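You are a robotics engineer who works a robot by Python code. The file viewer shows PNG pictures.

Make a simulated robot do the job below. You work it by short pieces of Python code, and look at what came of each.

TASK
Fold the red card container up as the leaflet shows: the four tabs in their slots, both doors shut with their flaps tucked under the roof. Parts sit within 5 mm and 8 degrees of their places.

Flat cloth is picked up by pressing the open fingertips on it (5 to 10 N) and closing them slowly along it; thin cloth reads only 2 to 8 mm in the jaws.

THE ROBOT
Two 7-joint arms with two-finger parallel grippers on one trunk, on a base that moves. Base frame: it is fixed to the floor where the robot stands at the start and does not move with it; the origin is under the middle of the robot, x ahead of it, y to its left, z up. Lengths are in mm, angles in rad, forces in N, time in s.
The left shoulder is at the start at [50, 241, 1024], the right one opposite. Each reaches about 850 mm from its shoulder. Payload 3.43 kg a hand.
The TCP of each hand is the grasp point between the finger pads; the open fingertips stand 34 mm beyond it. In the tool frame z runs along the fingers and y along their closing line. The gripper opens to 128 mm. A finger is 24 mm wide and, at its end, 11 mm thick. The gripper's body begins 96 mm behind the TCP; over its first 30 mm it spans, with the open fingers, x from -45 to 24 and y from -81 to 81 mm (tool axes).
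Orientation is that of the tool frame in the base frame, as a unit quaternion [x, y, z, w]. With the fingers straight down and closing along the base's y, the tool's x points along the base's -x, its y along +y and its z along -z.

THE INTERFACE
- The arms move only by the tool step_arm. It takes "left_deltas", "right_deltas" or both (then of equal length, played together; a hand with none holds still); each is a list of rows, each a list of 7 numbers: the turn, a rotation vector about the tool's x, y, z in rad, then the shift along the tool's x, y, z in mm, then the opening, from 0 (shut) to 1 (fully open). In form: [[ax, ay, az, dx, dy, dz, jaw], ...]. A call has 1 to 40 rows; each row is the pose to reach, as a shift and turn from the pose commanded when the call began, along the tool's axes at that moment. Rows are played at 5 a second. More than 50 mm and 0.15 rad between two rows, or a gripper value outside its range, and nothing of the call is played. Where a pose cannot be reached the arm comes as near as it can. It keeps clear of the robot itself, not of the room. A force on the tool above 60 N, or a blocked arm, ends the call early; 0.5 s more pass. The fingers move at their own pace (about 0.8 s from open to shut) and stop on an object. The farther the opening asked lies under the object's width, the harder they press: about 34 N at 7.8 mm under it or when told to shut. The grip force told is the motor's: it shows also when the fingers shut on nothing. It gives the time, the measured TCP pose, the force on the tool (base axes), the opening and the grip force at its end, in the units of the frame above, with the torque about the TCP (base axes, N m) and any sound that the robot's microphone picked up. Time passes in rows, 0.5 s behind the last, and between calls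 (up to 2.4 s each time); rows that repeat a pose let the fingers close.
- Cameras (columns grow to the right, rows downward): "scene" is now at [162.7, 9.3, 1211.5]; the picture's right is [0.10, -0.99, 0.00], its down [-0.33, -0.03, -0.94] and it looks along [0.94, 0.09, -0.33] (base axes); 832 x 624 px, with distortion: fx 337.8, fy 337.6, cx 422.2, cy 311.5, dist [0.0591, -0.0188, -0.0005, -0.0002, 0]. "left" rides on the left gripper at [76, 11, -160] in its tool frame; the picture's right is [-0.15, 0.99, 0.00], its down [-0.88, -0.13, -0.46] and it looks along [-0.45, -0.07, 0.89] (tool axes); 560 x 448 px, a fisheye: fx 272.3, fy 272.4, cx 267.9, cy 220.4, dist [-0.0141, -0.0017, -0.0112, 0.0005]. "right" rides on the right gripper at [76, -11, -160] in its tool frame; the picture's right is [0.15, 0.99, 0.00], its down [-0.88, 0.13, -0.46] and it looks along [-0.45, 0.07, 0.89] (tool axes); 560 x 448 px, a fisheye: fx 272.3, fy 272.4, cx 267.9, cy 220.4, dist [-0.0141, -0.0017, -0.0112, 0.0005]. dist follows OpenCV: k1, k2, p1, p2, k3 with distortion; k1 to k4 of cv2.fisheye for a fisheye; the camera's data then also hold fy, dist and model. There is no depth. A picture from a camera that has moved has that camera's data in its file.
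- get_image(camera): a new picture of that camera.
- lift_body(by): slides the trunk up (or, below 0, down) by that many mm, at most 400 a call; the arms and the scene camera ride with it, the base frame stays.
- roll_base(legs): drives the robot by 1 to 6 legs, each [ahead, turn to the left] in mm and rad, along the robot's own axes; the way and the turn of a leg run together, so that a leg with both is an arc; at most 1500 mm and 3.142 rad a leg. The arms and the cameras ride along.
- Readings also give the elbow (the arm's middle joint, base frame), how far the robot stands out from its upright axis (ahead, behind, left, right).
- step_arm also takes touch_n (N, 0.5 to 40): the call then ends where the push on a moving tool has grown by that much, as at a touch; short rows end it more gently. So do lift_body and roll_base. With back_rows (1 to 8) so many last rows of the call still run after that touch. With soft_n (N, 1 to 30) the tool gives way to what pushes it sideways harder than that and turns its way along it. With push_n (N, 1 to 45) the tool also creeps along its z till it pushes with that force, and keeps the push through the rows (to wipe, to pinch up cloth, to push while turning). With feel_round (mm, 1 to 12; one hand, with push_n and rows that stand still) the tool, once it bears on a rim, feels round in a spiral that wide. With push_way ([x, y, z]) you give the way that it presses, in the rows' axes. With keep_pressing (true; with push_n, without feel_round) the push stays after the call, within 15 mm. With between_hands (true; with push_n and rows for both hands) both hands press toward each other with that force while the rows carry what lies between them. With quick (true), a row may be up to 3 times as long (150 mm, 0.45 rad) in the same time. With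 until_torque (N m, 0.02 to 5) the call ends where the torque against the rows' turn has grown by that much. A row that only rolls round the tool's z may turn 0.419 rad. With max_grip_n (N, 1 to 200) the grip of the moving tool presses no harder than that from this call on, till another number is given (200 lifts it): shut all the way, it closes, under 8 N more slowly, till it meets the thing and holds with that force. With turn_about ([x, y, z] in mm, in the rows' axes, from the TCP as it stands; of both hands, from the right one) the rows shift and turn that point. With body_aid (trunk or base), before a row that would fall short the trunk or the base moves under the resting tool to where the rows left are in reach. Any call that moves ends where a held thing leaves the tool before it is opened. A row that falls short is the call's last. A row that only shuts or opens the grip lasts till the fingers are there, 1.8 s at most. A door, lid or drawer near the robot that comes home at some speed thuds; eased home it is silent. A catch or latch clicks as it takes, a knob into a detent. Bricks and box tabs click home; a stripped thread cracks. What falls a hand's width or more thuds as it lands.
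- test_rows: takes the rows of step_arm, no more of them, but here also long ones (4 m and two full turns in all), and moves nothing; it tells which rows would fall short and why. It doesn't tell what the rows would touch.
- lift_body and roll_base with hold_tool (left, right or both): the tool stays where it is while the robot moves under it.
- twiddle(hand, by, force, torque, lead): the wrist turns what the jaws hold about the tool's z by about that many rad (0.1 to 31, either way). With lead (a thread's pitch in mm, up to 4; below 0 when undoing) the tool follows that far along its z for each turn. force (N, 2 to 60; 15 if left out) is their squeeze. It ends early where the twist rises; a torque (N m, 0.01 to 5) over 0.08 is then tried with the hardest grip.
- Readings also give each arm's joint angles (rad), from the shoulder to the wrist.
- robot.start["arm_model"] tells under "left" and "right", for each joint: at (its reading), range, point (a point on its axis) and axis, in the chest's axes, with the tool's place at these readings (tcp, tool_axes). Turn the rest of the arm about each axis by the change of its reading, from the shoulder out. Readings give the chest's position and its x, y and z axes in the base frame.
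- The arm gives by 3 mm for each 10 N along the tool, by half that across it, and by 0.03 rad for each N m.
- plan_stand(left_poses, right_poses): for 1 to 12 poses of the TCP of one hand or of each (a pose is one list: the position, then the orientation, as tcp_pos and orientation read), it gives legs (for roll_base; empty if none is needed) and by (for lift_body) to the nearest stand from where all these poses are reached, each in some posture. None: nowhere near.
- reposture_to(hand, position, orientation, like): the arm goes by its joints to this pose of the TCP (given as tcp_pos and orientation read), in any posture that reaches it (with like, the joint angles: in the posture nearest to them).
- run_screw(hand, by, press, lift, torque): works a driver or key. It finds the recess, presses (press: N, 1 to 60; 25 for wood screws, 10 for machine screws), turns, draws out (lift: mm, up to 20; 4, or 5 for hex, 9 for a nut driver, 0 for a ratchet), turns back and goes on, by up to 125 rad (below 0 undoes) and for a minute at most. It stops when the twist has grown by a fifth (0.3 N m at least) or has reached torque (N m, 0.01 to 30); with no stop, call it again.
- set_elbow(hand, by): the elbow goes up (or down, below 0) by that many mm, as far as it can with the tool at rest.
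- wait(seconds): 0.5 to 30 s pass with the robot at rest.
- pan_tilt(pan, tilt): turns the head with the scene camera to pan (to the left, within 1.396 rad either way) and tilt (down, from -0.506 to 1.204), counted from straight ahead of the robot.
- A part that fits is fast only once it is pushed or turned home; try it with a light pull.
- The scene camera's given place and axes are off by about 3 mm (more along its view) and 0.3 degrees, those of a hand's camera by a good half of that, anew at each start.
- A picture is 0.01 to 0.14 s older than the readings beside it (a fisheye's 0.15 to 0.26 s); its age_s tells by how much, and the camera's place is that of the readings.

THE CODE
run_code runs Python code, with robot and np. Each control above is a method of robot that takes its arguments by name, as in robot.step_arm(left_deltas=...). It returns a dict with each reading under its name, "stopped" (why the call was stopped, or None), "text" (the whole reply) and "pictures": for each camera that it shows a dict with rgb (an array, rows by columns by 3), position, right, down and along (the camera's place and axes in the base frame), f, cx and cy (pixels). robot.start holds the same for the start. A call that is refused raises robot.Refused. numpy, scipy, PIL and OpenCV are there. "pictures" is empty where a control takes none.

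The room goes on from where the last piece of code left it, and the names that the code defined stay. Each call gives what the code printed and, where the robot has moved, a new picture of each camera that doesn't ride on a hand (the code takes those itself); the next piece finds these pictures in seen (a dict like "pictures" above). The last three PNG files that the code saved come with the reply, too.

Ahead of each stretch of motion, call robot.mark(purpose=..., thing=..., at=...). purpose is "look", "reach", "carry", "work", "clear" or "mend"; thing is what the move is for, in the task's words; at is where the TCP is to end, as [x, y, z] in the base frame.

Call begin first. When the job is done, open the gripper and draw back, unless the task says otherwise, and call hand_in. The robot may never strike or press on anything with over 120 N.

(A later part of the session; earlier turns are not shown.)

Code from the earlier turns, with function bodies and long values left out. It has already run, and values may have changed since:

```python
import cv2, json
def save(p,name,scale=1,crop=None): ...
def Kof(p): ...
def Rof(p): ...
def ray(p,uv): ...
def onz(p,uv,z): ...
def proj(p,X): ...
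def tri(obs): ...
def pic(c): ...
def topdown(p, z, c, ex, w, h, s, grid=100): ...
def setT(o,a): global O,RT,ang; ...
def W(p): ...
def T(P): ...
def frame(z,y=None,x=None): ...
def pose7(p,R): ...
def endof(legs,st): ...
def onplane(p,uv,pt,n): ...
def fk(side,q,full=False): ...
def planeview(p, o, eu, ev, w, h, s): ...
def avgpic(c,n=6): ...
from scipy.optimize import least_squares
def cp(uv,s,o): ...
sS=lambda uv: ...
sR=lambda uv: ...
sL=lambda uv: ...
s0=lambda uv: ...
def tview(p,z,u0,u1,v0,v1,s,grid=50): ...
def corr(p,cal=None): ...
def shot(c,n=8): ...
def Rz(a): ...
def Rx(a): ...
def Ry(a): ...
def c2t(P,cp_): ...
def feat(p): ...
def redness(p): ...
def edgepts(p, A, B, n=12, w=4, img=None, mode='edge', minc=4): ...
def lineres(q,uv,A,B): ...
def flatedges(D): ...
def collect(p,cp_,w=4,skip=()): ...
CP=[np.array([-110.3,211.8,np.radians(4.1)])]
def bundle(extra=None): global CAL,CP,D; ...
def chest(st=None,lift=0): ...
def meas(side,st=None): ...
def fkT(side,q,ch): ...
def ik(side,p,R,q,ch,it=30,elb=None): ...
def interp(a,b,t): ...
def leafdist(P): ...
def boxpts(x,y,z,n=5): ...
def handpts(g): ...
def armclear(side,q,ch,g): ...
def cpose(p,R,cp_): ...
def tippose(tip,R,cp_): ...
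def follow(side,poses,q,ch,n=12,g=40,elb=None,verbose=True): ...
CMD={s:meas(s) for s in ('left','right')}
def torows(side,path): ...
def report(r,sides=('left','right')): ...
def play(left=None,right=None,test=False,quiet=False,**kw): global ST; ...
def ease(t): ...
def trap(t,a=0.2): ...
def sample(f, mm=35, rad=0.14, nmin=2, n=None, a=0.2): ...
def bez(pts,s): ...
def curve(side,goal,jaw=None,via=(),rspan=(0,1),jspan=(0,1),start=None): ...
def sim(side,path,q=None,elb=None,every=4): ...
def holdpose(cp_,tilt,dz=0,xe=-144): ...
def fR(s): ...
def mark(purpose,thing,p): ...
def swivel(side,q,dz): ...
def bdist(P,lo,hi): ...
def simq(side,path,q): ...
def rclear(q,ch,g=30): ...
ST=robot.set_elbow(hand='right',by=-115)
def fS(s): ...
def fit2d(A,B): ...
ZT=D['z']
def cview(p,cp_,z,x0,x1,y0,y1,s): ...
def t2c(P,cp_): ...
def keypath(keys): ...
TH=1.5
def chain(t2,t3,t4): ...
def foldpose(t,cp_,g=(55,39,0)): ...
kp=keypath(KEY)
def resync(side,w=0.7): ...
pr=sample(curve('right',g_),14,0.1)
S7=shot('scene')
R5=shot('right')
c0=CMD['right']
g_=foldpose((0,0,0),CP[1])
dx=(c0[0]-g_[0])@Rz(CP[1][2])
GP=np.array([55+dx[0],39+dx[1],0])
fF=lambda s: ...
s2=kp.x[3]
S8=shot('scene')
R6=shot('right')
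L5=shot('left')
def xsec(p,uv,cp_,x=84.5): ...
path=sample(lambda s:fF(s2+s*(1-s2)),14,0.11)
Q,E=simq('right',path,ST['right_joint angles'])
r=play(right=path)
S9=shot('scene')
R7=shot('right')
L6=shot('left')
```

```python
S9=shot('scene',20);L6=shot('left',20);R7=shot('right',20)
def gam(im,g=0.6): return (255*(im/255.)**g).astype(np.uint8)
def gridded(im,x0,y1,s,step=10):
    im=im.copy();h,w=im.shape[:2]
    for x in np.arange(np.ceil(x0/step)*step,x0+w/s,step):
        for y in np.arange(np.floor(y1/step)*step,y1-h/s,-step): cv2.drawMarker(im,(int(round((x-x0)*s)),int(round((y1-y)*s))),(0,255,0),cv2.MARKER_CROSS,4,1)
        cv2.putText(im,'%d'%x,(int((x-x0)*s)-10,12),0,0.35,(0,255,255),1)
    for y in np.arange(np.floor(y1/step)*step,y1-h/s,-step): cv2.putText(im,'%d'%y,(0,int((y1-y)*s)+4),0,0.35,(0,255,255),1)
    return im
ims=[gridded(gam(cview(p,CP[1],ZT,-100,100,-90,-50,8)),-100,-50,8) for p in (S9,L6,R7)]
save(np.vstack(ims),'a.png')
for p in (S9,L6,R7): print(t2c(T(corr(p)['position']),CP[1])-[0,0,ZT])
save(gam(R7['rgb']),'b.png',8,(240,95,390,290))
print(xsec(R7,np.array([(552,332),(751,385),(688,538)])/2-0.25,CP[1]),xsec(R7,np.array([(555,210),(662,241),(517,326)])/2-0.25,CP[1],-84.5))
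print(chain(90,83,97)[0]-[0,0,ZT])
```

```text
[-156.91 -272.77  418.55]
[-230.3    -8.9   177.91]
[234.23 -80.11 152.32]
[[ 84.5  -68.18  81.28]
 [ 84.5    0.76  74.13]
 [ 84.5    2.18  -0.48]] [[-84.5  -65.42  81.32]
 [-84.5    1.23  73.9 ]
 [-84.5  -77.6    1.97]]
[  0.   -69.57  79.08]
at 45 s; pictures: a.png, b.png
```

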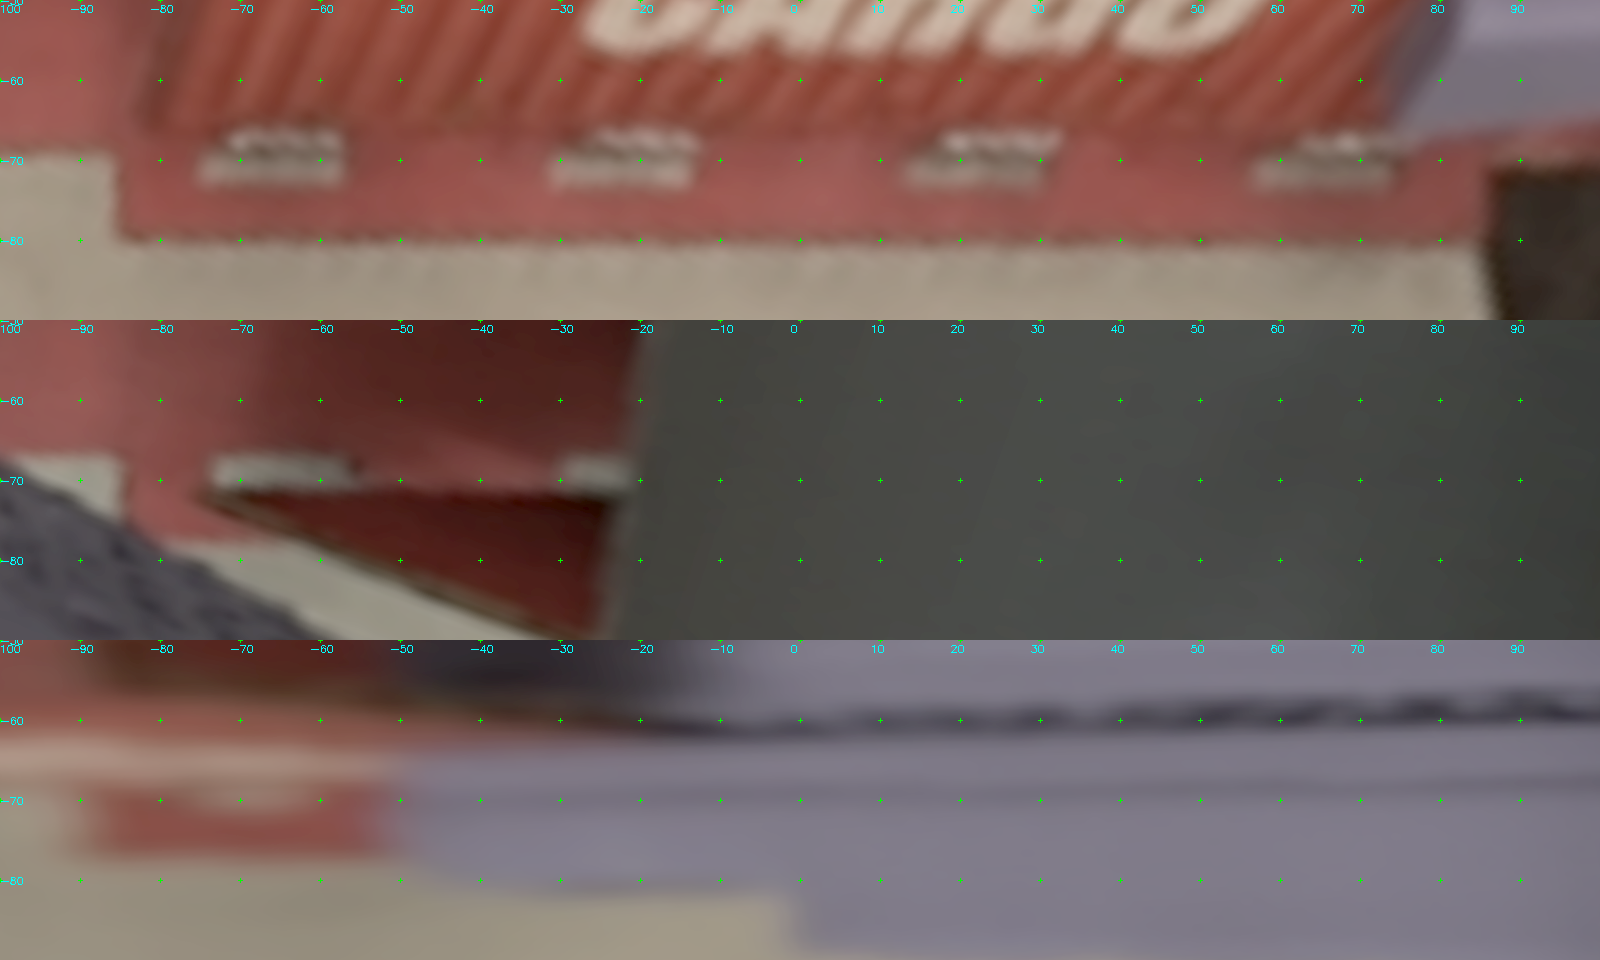

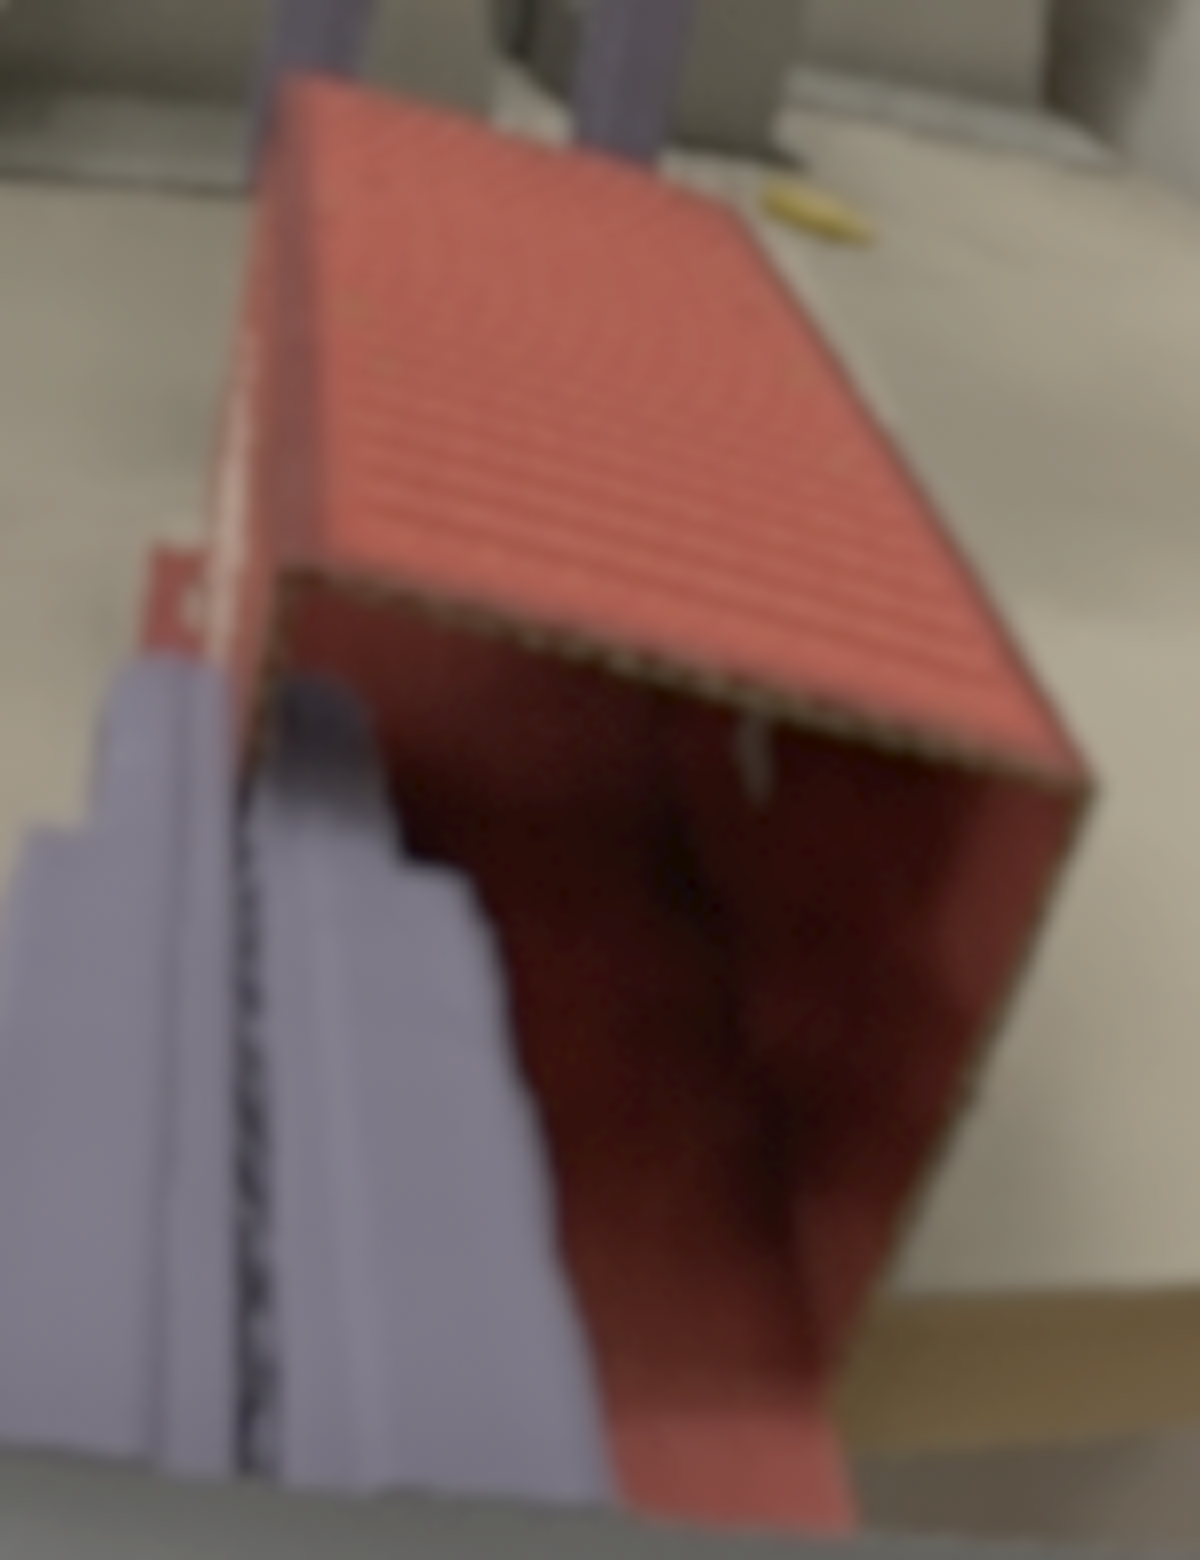

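```python
Rc=Rz(CP[1][2]);p0,R0_=CMD['right'];HOVER=(p0.copy(),R0_.copy())
path=[(p0+Rc@[0,-0.5*min(1,d/4),-d],R0_,0) for d in (1.5,3.5,5.5,7,8,9,10,11,12)]
mark('work','four tabs into their slots',path[-1][0])
r=play(right=path,touch_n=10);report(r,['left']);print(t2c(meas('right')[0],CP[1])-t2c(p0,CP[1]))
S10=shot('scene',12);L7=shot('left',12);R8=shot('right',12)
ims=[gridded(gam(cview(p,CP[1],ZT,-100,100,-90,-50,8)),-100,-50,8) for p in (S10,L7)]
save(np.vstack(ims),'a.png');save(S10,'b.png',7,(380,270,590,420));save(gam(R8['rgb']),'c.png',6,(240,95,390,290))
```

```text
right p [ 9.   86.52 30.5 ] err [0. 0. 0.] rot [0. 0. 0.] F [ 1.33 -1.64  1.1 ] M [ 0.09 -0.1   0.07] w 0.8 gf 33.0
     q [0.475, 1.717, -1.332, 1.773, 0.075, 1.248, -2.426] elbow [ 240. -156.  297.] 
stopped stopped in row 9 (right hand): the force on the tool changed by as much as was asked; the commanded pose now lies on the row's line, as far along as the tool got ['time_s: 47.2', "right joints allow a turn about the tool's z of: [5.585, -0.524]", 'heard: click, click, click, click', "stopped in row 9 (right hand): the force on the tool changed by as much as was asked; the commanded pose now lies on the row's line, as far along as the tool got"] chest z 1105.0
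left p [-206.71  160.17   26.5 ] err [-0.56 -1.33 -0.1 ] rot [ 0.02 -0.12 -0.05] F [-1.36 -0.3   6.4 ] M [-0.04  0.07  0.06] w 36.1 gf 0.0
     q [1.95, -0.086, -2.002, 1.59, 2.058, -0.988, -0.454] elbow [-512.  129.  381.] [86. 30. 36.]
stopped stopped in row 9 (right hand): the force on the tool changed by as much as was asked; the commanded pose now lies on the row's line, as far along as the tool got ['time_s: 47.2', "right joints allow a turn about the tool's z of: [5.585, -0.524]", 'heard: click, click, click, click', "stopped in row 9 (right hand): the force on the tool changed by as much as was asked; the commanded pose now lies on the row's line, as far along as the tool got"] chest z 1105.0
[ 1.47 -0.23 -7.29]
at 47 s; pictures: scene, a.png, b.png, c.png
```

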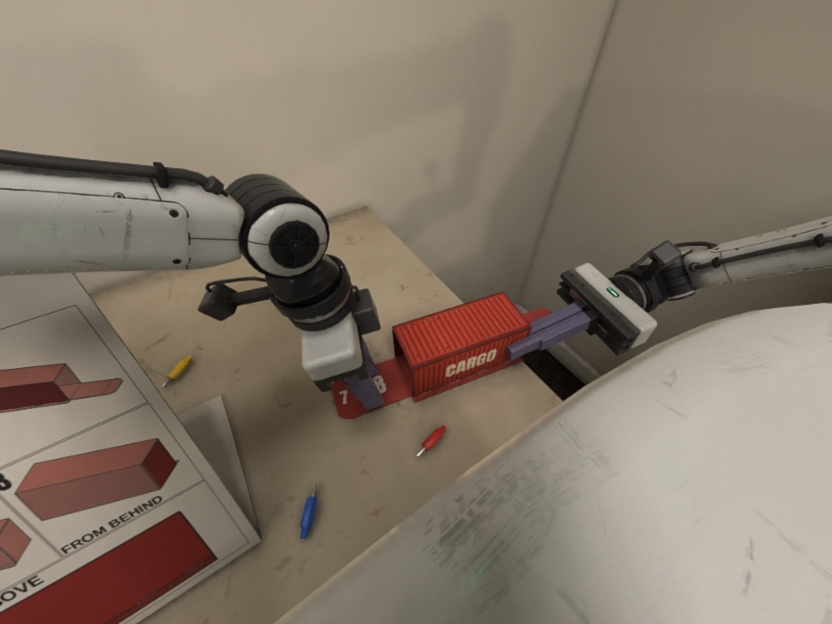

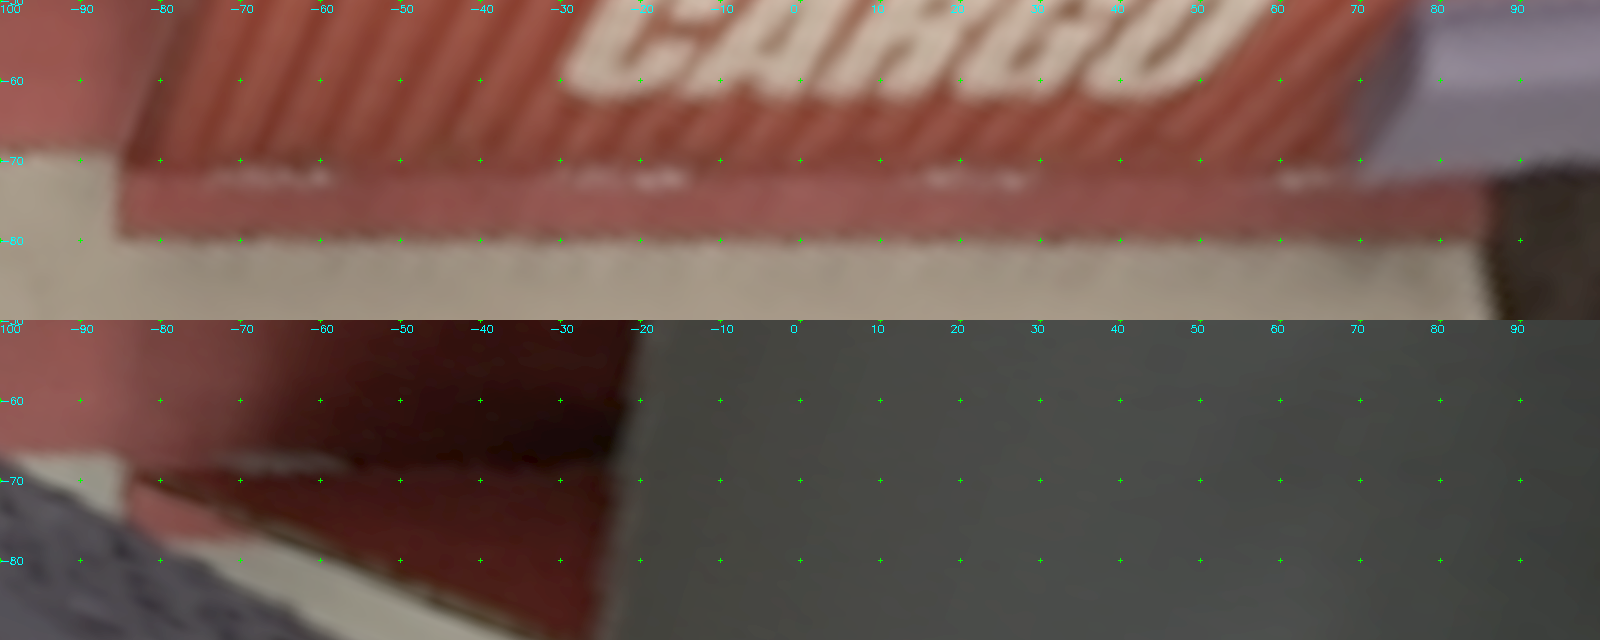

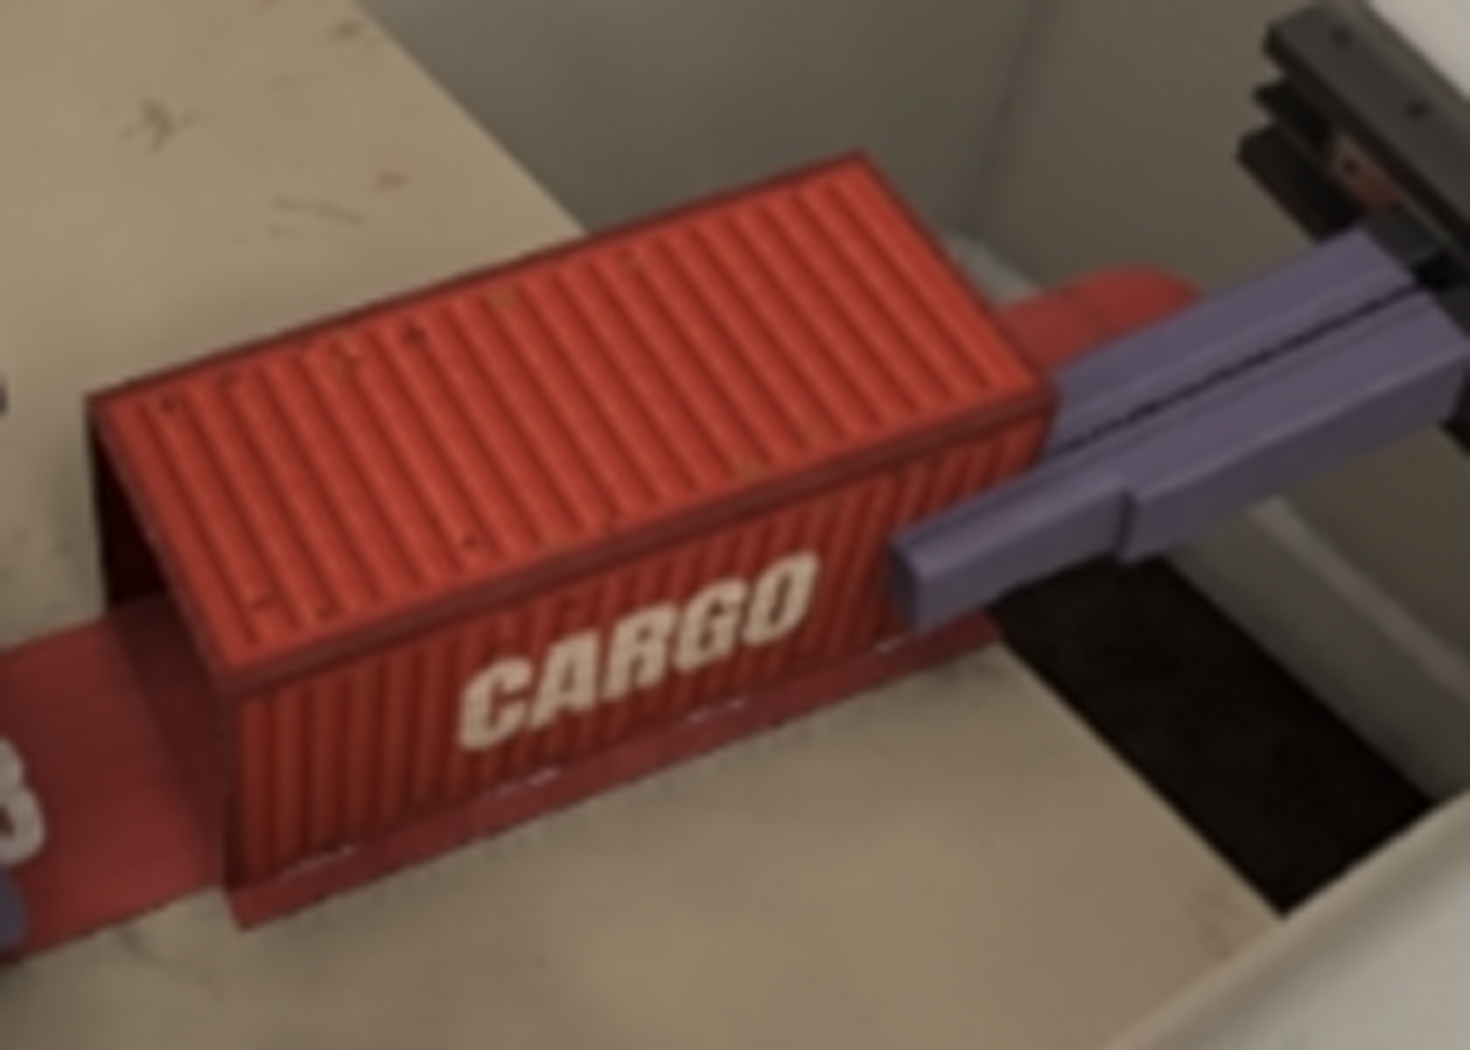

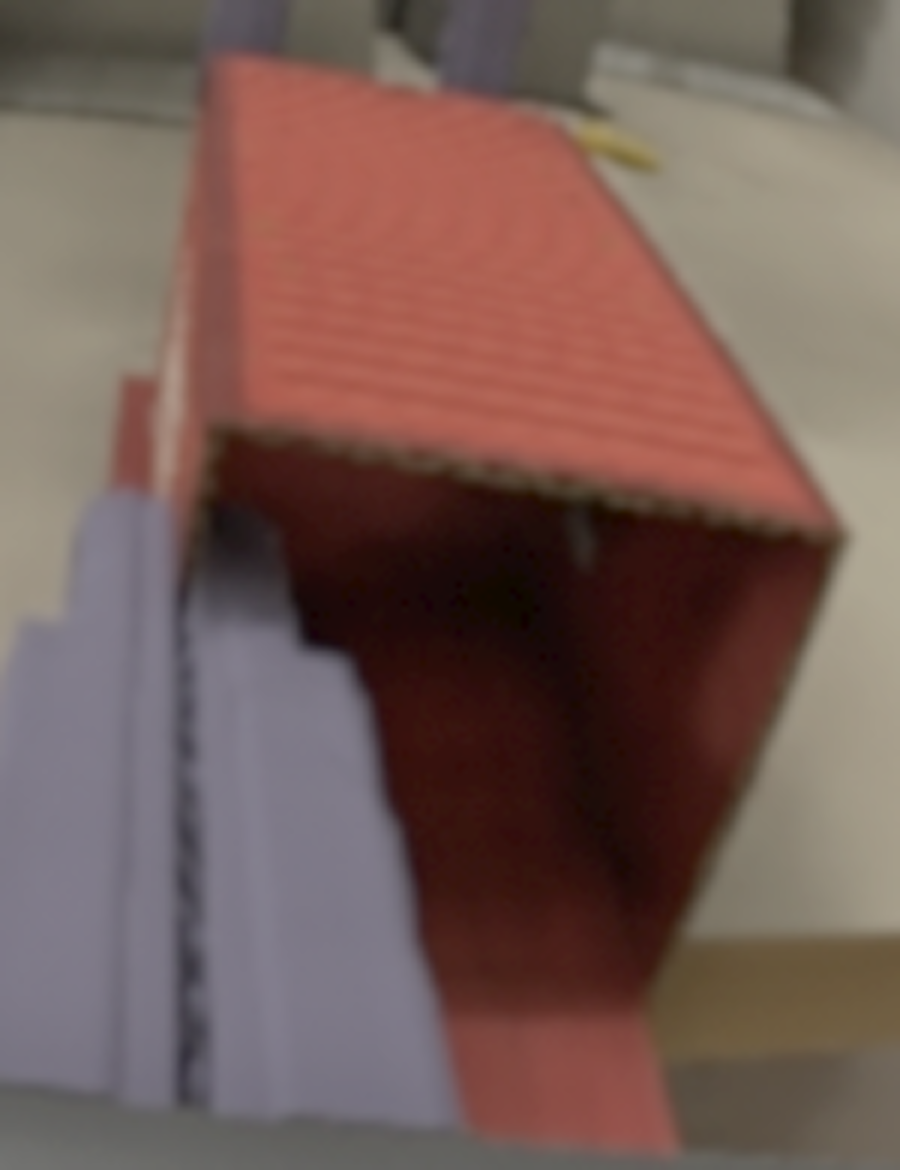

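```python
p0,R0_=CMD['right'];SEAT=(p0.copy(),R0_.copy())
mark('work','four tabs (light pull to check)',p0+[0,0,2.5])
r=play(right=[(p0+[0,0,d],R0_,0) for d in (1.2,2.5)],touch_n=5);report(r,['left'])
S11=shot('scene',12);L8=shot('left',12)
ims=[gridded(gam(cview(p,CP[1],ZT,-100,100,-90,-50,8)),-100,-50,8) for p in (S11,L8)]
save(np.vstack(ims),'a.png')
```

```text
right p [ 8.3 86.3 31.4] err [-0.69 -0.22 -1.6 ] rot [-0.35  0.09 -0.03] F [ 3.11 -0.34 -0.5 ] M [-0.07 -0.17  0.  ] w 0.8 gf 34.4
     q [0.475, 1.721, -1.326, 1.775, 0.072, 1.246, -2.414] elbow [ 240. -155.  301.] 
stopped None ['time_s: 48.0', "right joints allow a turn about the tool's z of: [5.585, -0.524]"] chest z 1105.0
left p [-206.63  160.23   26.6 ] err [-0.47 -1.28  0.  ] rot [ 0.02 -0.12 -0.05] F [-0.69 -0.22  4.4 ] M [0.04 0.09 0.04] w 36.1 gf 0.1
     q [1.951, -0.086, -2.0, 1.59, 2.058, -0.99, -0.452] elbow [-512.  129.  381.] [87. 30. 37.]
stopped None ['time_s: 48.0', "right joints allow a turn about the tool's z of: [5.585, -0.524]"] chest z 1105.0
at 48 s; pictures: scene, a.png
```

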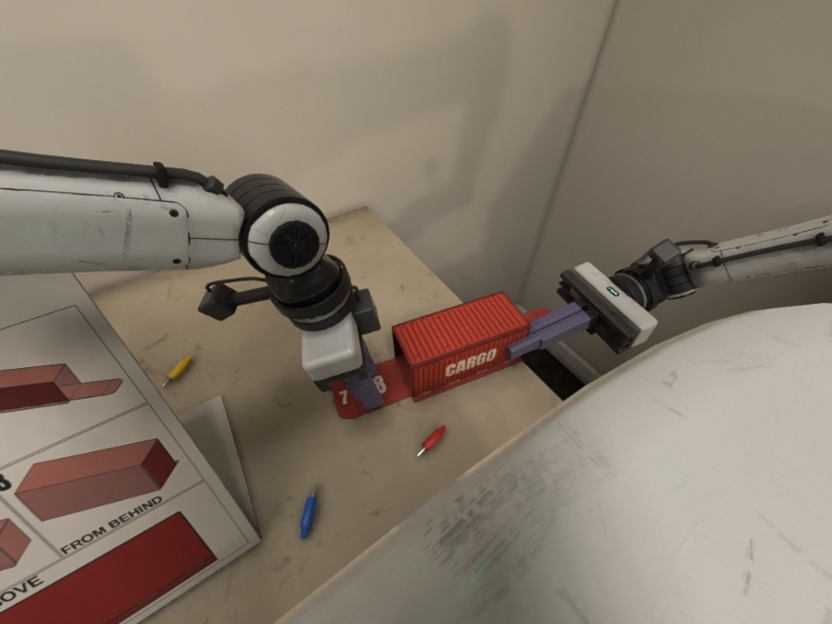

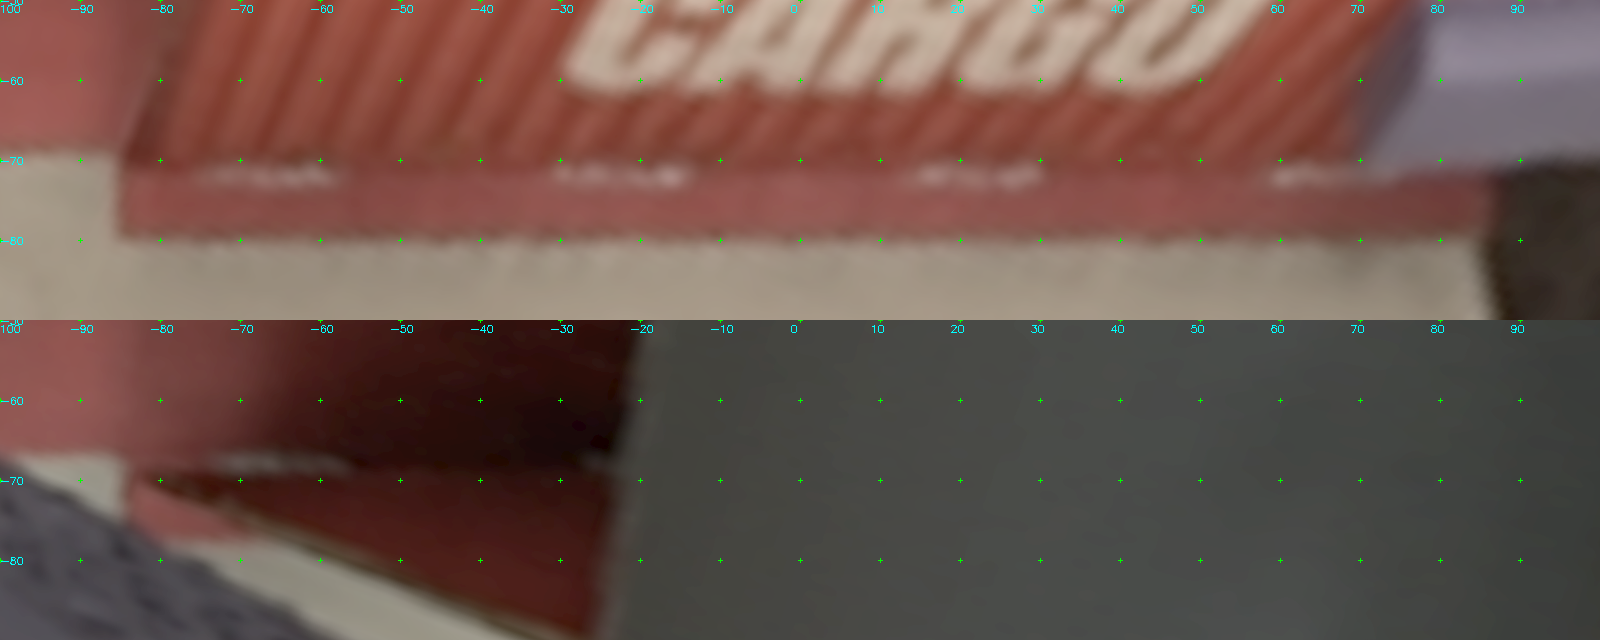

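```python
mark('clear','wall 4 of the container',SEAT[0])
r=play(right=[(SEAT[0]+[0,0,0.5],SEAT[1],0),(SEAT[0]+[0,0,-0.5],SEAT[1],0),(SEAT[0]+[0,0,-0.5],SEAT[1],24/128)]);report(r,['left'])
S12=shot('scene',12);L9=shot('left',12);R9=shot('right',12)
ims=[gridded(gam(cview(p,CP[1],ZT,-100,100,-90,-50,8)),-100,-50,8) for p in (S12,L9)]
save(np.vstack(ims),'a.png')
def xview(p,cp_,x,y0,y1,z0,z1,s):
    R=Rz(cp_[2]);return gridded(gam(planeview(corr(p),c2t([x,y0,ZT+z1],cp_),R[:,1],[0,0,-1],y1-y0,z1-z0,s)),y0,z1,s)
save(xview(R9,CP[1],84.5,-100,20,-20,90,8),'b.png');save(S12,'c.png',7,(380,270,590,420))
```

```text
right p [ 7.41 86.55 28.8 ] err [-1.58  0.03 -1.2 ] rot [-0.35  0.09 -0.03] F [0.25 0.17 0.  ] M [ 0.03 -0.03  0.02] w 23.9 gf 0.0
     q [0.473, 1.714, -1.328, 1.772, 0.072, 1.246, -2.419] elbow [ 238. -152.  298.] 
stopped None ['time_s: 49.1', "right joints allow a turn about the tool's z of: [5.585, -0.524]"] chest z 1105.1
left p [-206.63  160.23   26.6 ] err [-0.47 -1.28  0.  ] rot [ 0.02 -0.12 -0.05] F [-1.47  0.22  4.6 ] M [0.03 0.07 0.05] w 36.1 gf 0.1
     q [1.95, -0.086, -2.0, 1.59, 2.056, -0.99, -0.452] elbow [-512.  131.  380.] [86. 30. 37.]
stopped None ['time_s: 49.1', "right joints allow a turn about the tool's z of: [5.585, -0.524]"] chest z 1105.1
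at 49 s; pictures: scene, a.png, b.png, c.png
```

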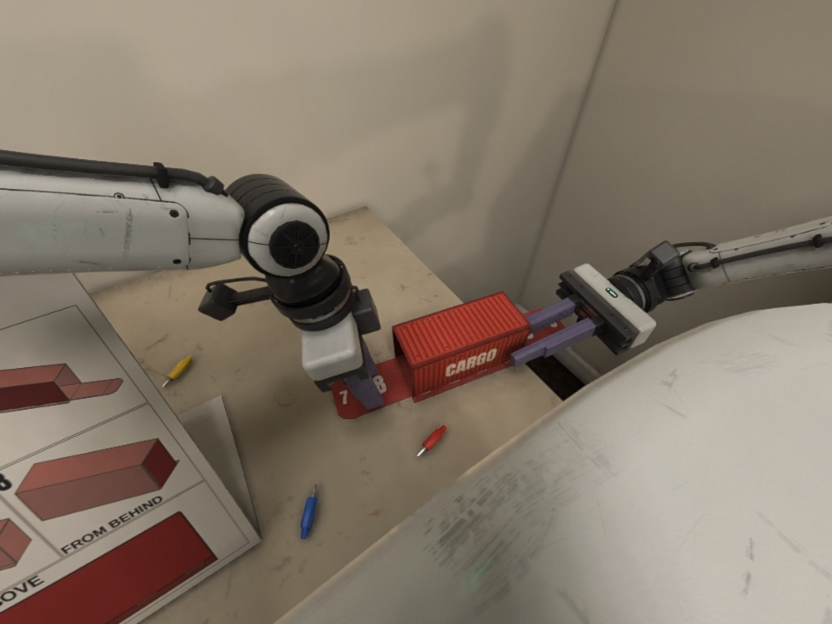

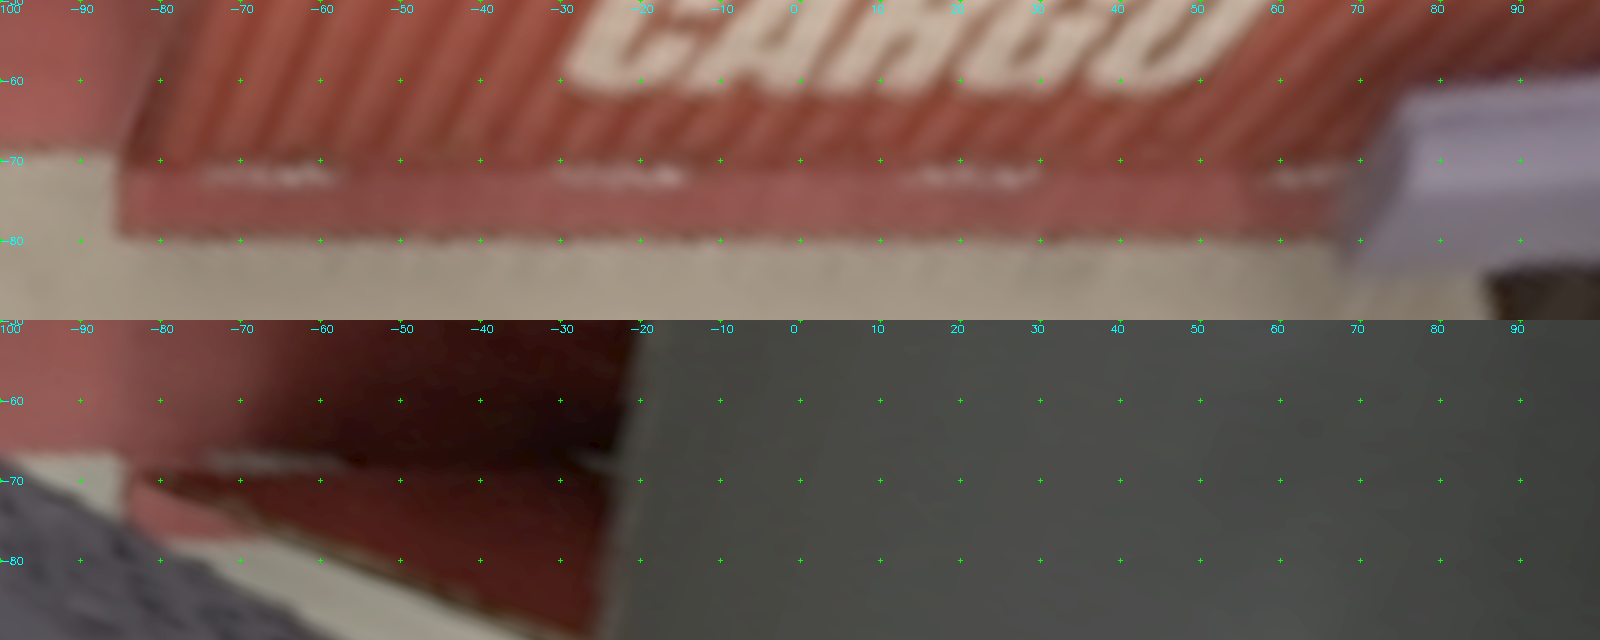

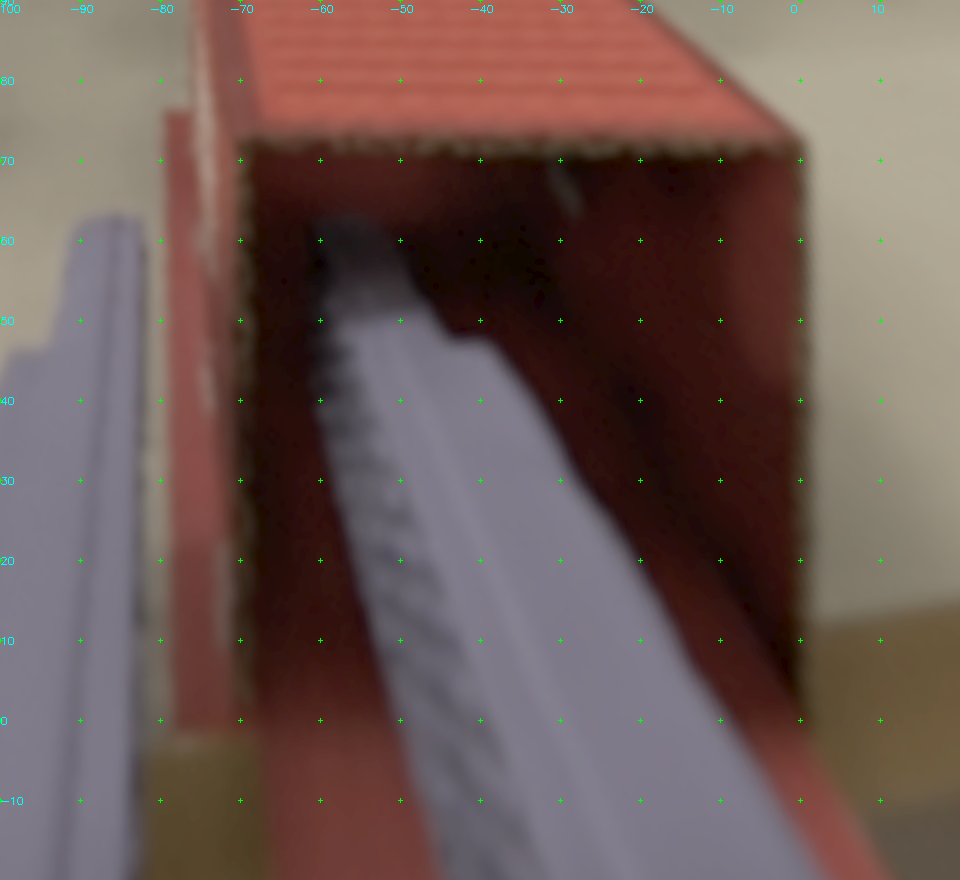

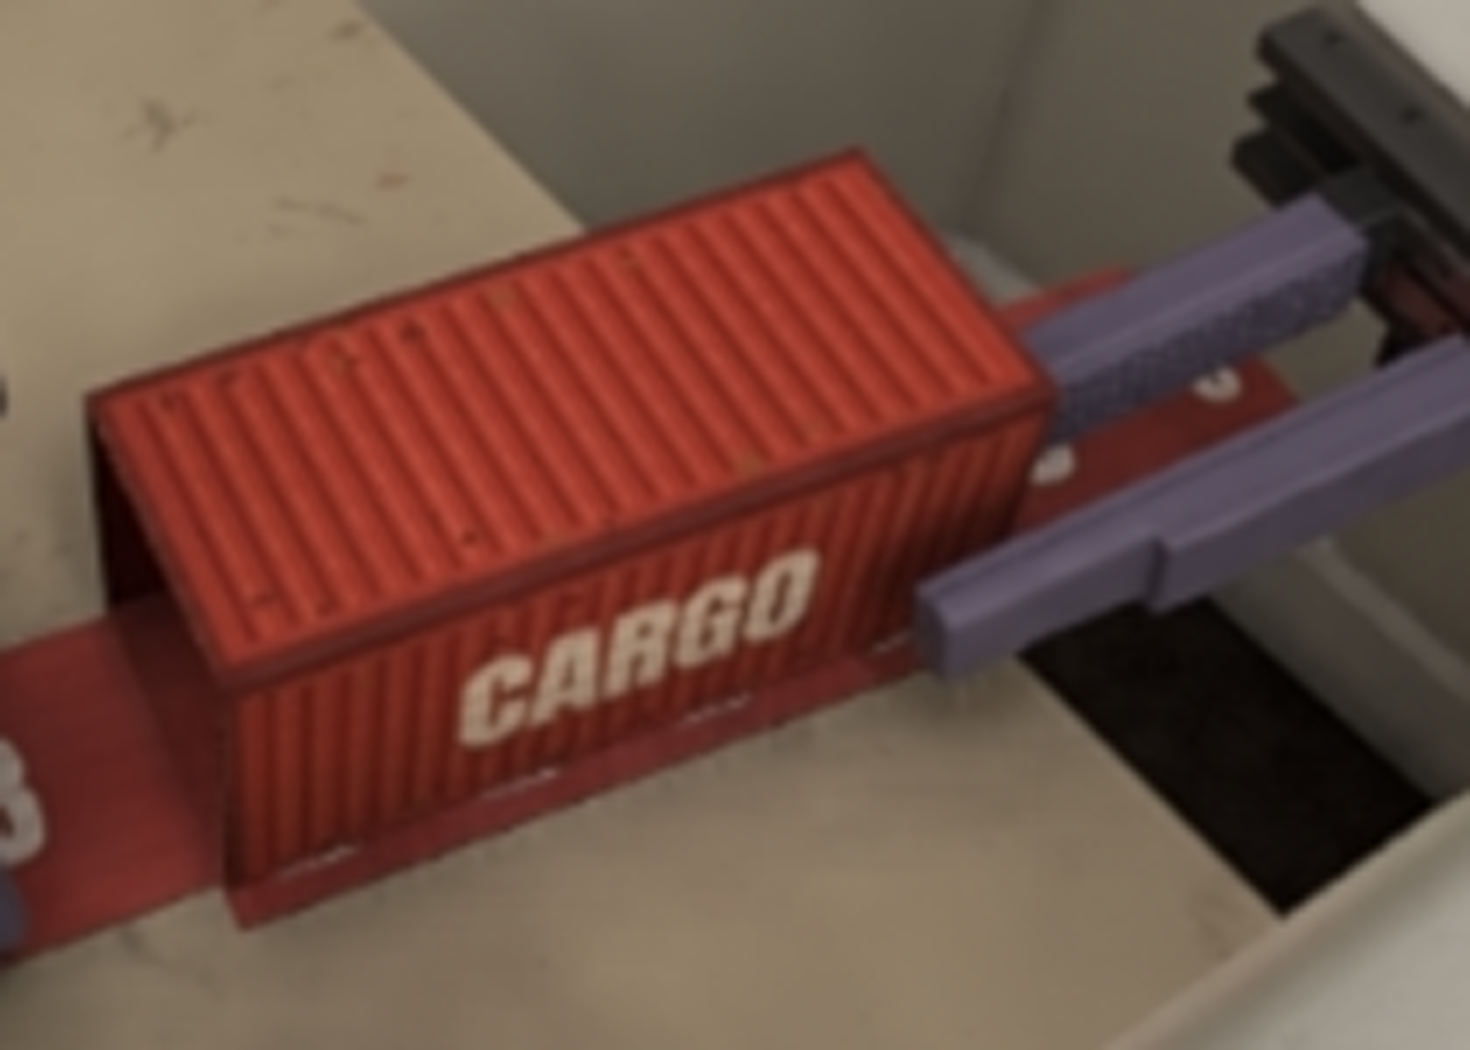

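```python
def fitpose(obs,c0,verbose=True):
    # obs: list of (picture, [(A,B,uv)]) in card coords
    def res(x):
        c=x[:3]*[1,1,.01];r=[]
        for i,(p,ob) in enumerate(obs):
            q=corr(p);q['position']=q['position']+x[3+3*i:6+3*i]
            for A,B,uv in ob: r+=list(lineres(q,uv,c2t(A,c),c2t(B,c)))
        r=np.array(r);return np.r_[np.sign(r)*np.sqrt(np.log1p((r/0.4)**2))*0.6,x[3:]/0.7]
    s=least_squares(res,np.r_[c0*[1,1,100],np.zeros(3*len(obs))]);c=s.x[:3]*[1,1,.01]
    if verbose: print('pose',c[:2],np.degrees(c[2]).round(2),'cam shifts',s.x[3:],'med',np.median(np.abs(s.fun)).round(2))
    return c
def eobs(p,c,edges,w=3):
    out=[]
    for A,B in edges:
        A=np.array(A,float)+[0,0,ZT];B=np.array(B,float)+[0,0,ZT]
        uv=edgepts(p,c2t(A,c),c2t(B,c),max(3,int(np.linalg.norm(A-B)/7)),w)
        if len(uv): out.append((A,B,uv))
    return p,out
CB=fitpose([eobs(S12,CP[1],[([-80,-78.3,0],[55,-78.3,0]),([-115,-67.6,0],[-90,-67.6,0]),([-182,-50,0],[-182,-30,0])]),
 eobs(L9,CP[1],[([-182,-50,0],[-182,-20,0]),([-165,-67.6,0],[-148,-67.6,0]),([-165,-1.6,0],[-135,-1.6,0])]),
 eobs(R9,CP[1],[([-80,-78.3,0],[80,-78.3,0]),([90,-67.6,0],[100,-67.6,0]),([90,-1.6,0],[100,-1.6,0])])],CP[1])
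HF=np.array([155.3,-34.6,ZT-TH/2])
def flappose(psi,cp_,beta,s=8.0,door=0,dz=0):
    R=Ry(-np.radians(psi));b=np.radians(beta)
    Rt=R@Rz(-b)@frame([-1,0,0],x=[0,1,0])
    return tippose(HF+[0,0,dz]+R@[s+12*abs(np.sin(b)),0,0],Rt,cp_)
def tipc(P,cp_): return t2c(P[0]+P[1][:,2]*34,cp_)-[0,0,ZT]
def tipcurve(a_,b_,via,cp_,rspan=(0,1),j0=None,j1=None,jspan=(0,1)):
    ta,tb=tipc(a_,cp_),tipc(b_,cp_);sp=lambda s,r_:float(np.clip((s-r_[0])/(r_[1]-r_[0]),0,1))
    def f(s):
        R=interp(a_,b_,sp(s,rspan))[1];return c2t(bez([ta,*via,tb],s)+[0,0,ZT],cp_)-R[:,2]*34,R,j0+(j1-j0)*sp(s,jspan)
    return f
def fingerpts(g,n=7):
    return np.r_[boxpts((-12,12),(g/2,g/2+11),(-6,34),n),boxpts((-12,12),(-g/2-11,-g/2),(-6,34),n),boxpts((-12,12),(g/2,g/2+18),(-96,-6),n),boxpts((-12,12),(-g/2-18,-g/2),(-96,-6),n)]
def cardclear(path,cp_):
    out=[]
    for p,R,j in path:
        X=t2c(np.r_[fingerpts(j*128),handpts(j*128)]@R.T+p,cp_)-[0,0,ZT]
        out.append(min(bdist(X,lo,hi).min() for lo,hi in [([-84,-78,-1.5],[84.5,0,0]),([84,-68,-1.5],[182,-1,0]),([-84,-70,70],[84.5,1,73]),([-84,-70.5,0],[84.5,-69,72]),([-84,-0.5,0],[84.5,1.5,72])]))
    return np.round(out)
resync('right',0.8)
for beta in (0,10,18):
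    g=flappose(0,CB,beta)
    p1=sample(tipcurve(CMD['right'],g,[[125,-72,42],[185,-45,62],[215,-35,30],[215,-35,-3]],CB,rspan=(0.1,0.75),j0=24/128,j1=24/128),22,0.14)
    p2=sample(lambda s:(*flappose(102*s,CB,beta),0),20,0.12)
    Q,E=simq('right',p1+p2,ST['right_joint angles']);cl=[rclear(x,chest()) for x in Q]
    print(beta,len(p1),len(p2),'err',E.max().round(3),'clear',round(min(cl)),np.argmin(cl),'grasp',Q[len(p1)-1],'end',Q[-1],'elb',fkT('right',Q[len(p1)-1],chest())[2][3].round(),'j6max',Q[:,5].max().round(2),'j4min',Q[:,3].min().round(2))
    print(cardclear(p1,CB))
```

```text
pose [-65.39 171.28] -10.68 cam shifts [ 0.81  0.24  0.32 -0.82 -0.26 -0.08  0.02  0.02 -0.21] med 0.13
0 18 18 err 0.0 clear 24 9 grasp [ 0.43  1.38 -1.32  1.01  0.12  1.82 -0.86] end [-0.34  2.28 -0.02  2.29 -1.4   1.01  1.01] elb [ 228. -110.  207.] j6max 1.95 j4min 0.86
[11. 11. 10. 18. 25. 23. 22. 19. 15. 11. 12. 15. 17. 17. 12. 11. 11. 11.]
10 18 18 err 0.0 clear 13 13 grasp [ 0.35  1.49 -1.4   1.18  0.31  1.68 -0.99] end [-0.28  2.57 -0.23  2.46 -1.61  0.62  1.25] elb [ 235. -128.  234.] j6max 1.81 j4min 1.06
[11. 11. 10. 19. 25. 23. 22. 19. 15. 11. 11. 14. 16. 16. 12. 11. 11. 11.]
18 18 18 err 0.053 clear 3 14 grasp [ 0.29  1.56 -1.46  1.31  0.47  1.6  -1.1 ] end [-0.26  2.57 -0.29  2.51  1.23 -0.57 -1.65] elb [ 238. -138.  253.] j6max 1.75 j4min 1.18
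[11. 11. 10. 19. 25. 23. 22. 19. 15. 11. 11. 13. 15. 15. 12. 10. 11. 11.]
at 49 s; pictures: none, as the robot has not moved
```

```python
g=flappose(0,CB,0)
p1=sample(tipcurve(CMD['right'],g,[[125,-72,42],[185,-45,62],[215,-35,30],[215,-35,-3]],CB,rspan=(0.1,0.75),j0=24/128,j1=24/128),20,0.14)
play(right=p1,test=True)
mark('reach','flap 5',g[0])
r=play(right=p1+[(*g,0)]);report(r,['left'])
S13=shot('scene',10);R10=shot('right',10)
save(R10,'a.png',2);save(np.vstack([gridded(gam(cview(p,CB,ZT,70,220,-80,10,7)),70,10,7) for p in (S13,R10)]),'b.png');save(xview(R10,CB,84.5,-100,20,-20,90,8),'c.png')
```

```text
every row is in reach
right p [121.53 100.61  -8.9 ] err [-0.56 -0.11  0.32] rot [-0.18  0.02  0.08] F [ 0.28 -0.78  0.3 ] M [ 0.06 -0.01 -0.07] w 0.8 gf 33.2
     q [0.398, 1.388, -1.286, 1.025, 0.112, 1.813, -0.86] elbow [ 229. -110.  210.] 
stopped None ['time_s: 54.5', "right joints allow a turn about the tool's z of: [3.84, -2.094]"] chest z 1105.1
left p [-206.63  160.23   26.6 ] err [-0.47 -1.28  0.  ] rot [ 0.02 -0.12 -0.15] F [-1.03 -0.08  5.9 ] M [0.02 0.05 0.03] w 36.1 gf 0.1
     q [1.946, -0.084, -1.997, 1.59, 2.053, -0.993, -0.452] elbow [-512.  131.  380.] [85. 29. 36.]
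stopped None ['time_s: 54.5', "right joints allow a turn about the tool's z of: [3.84, -2.094]"] chest z 1105.1
at 55 s; pictures: scene, a.png, b.png, c.png
```

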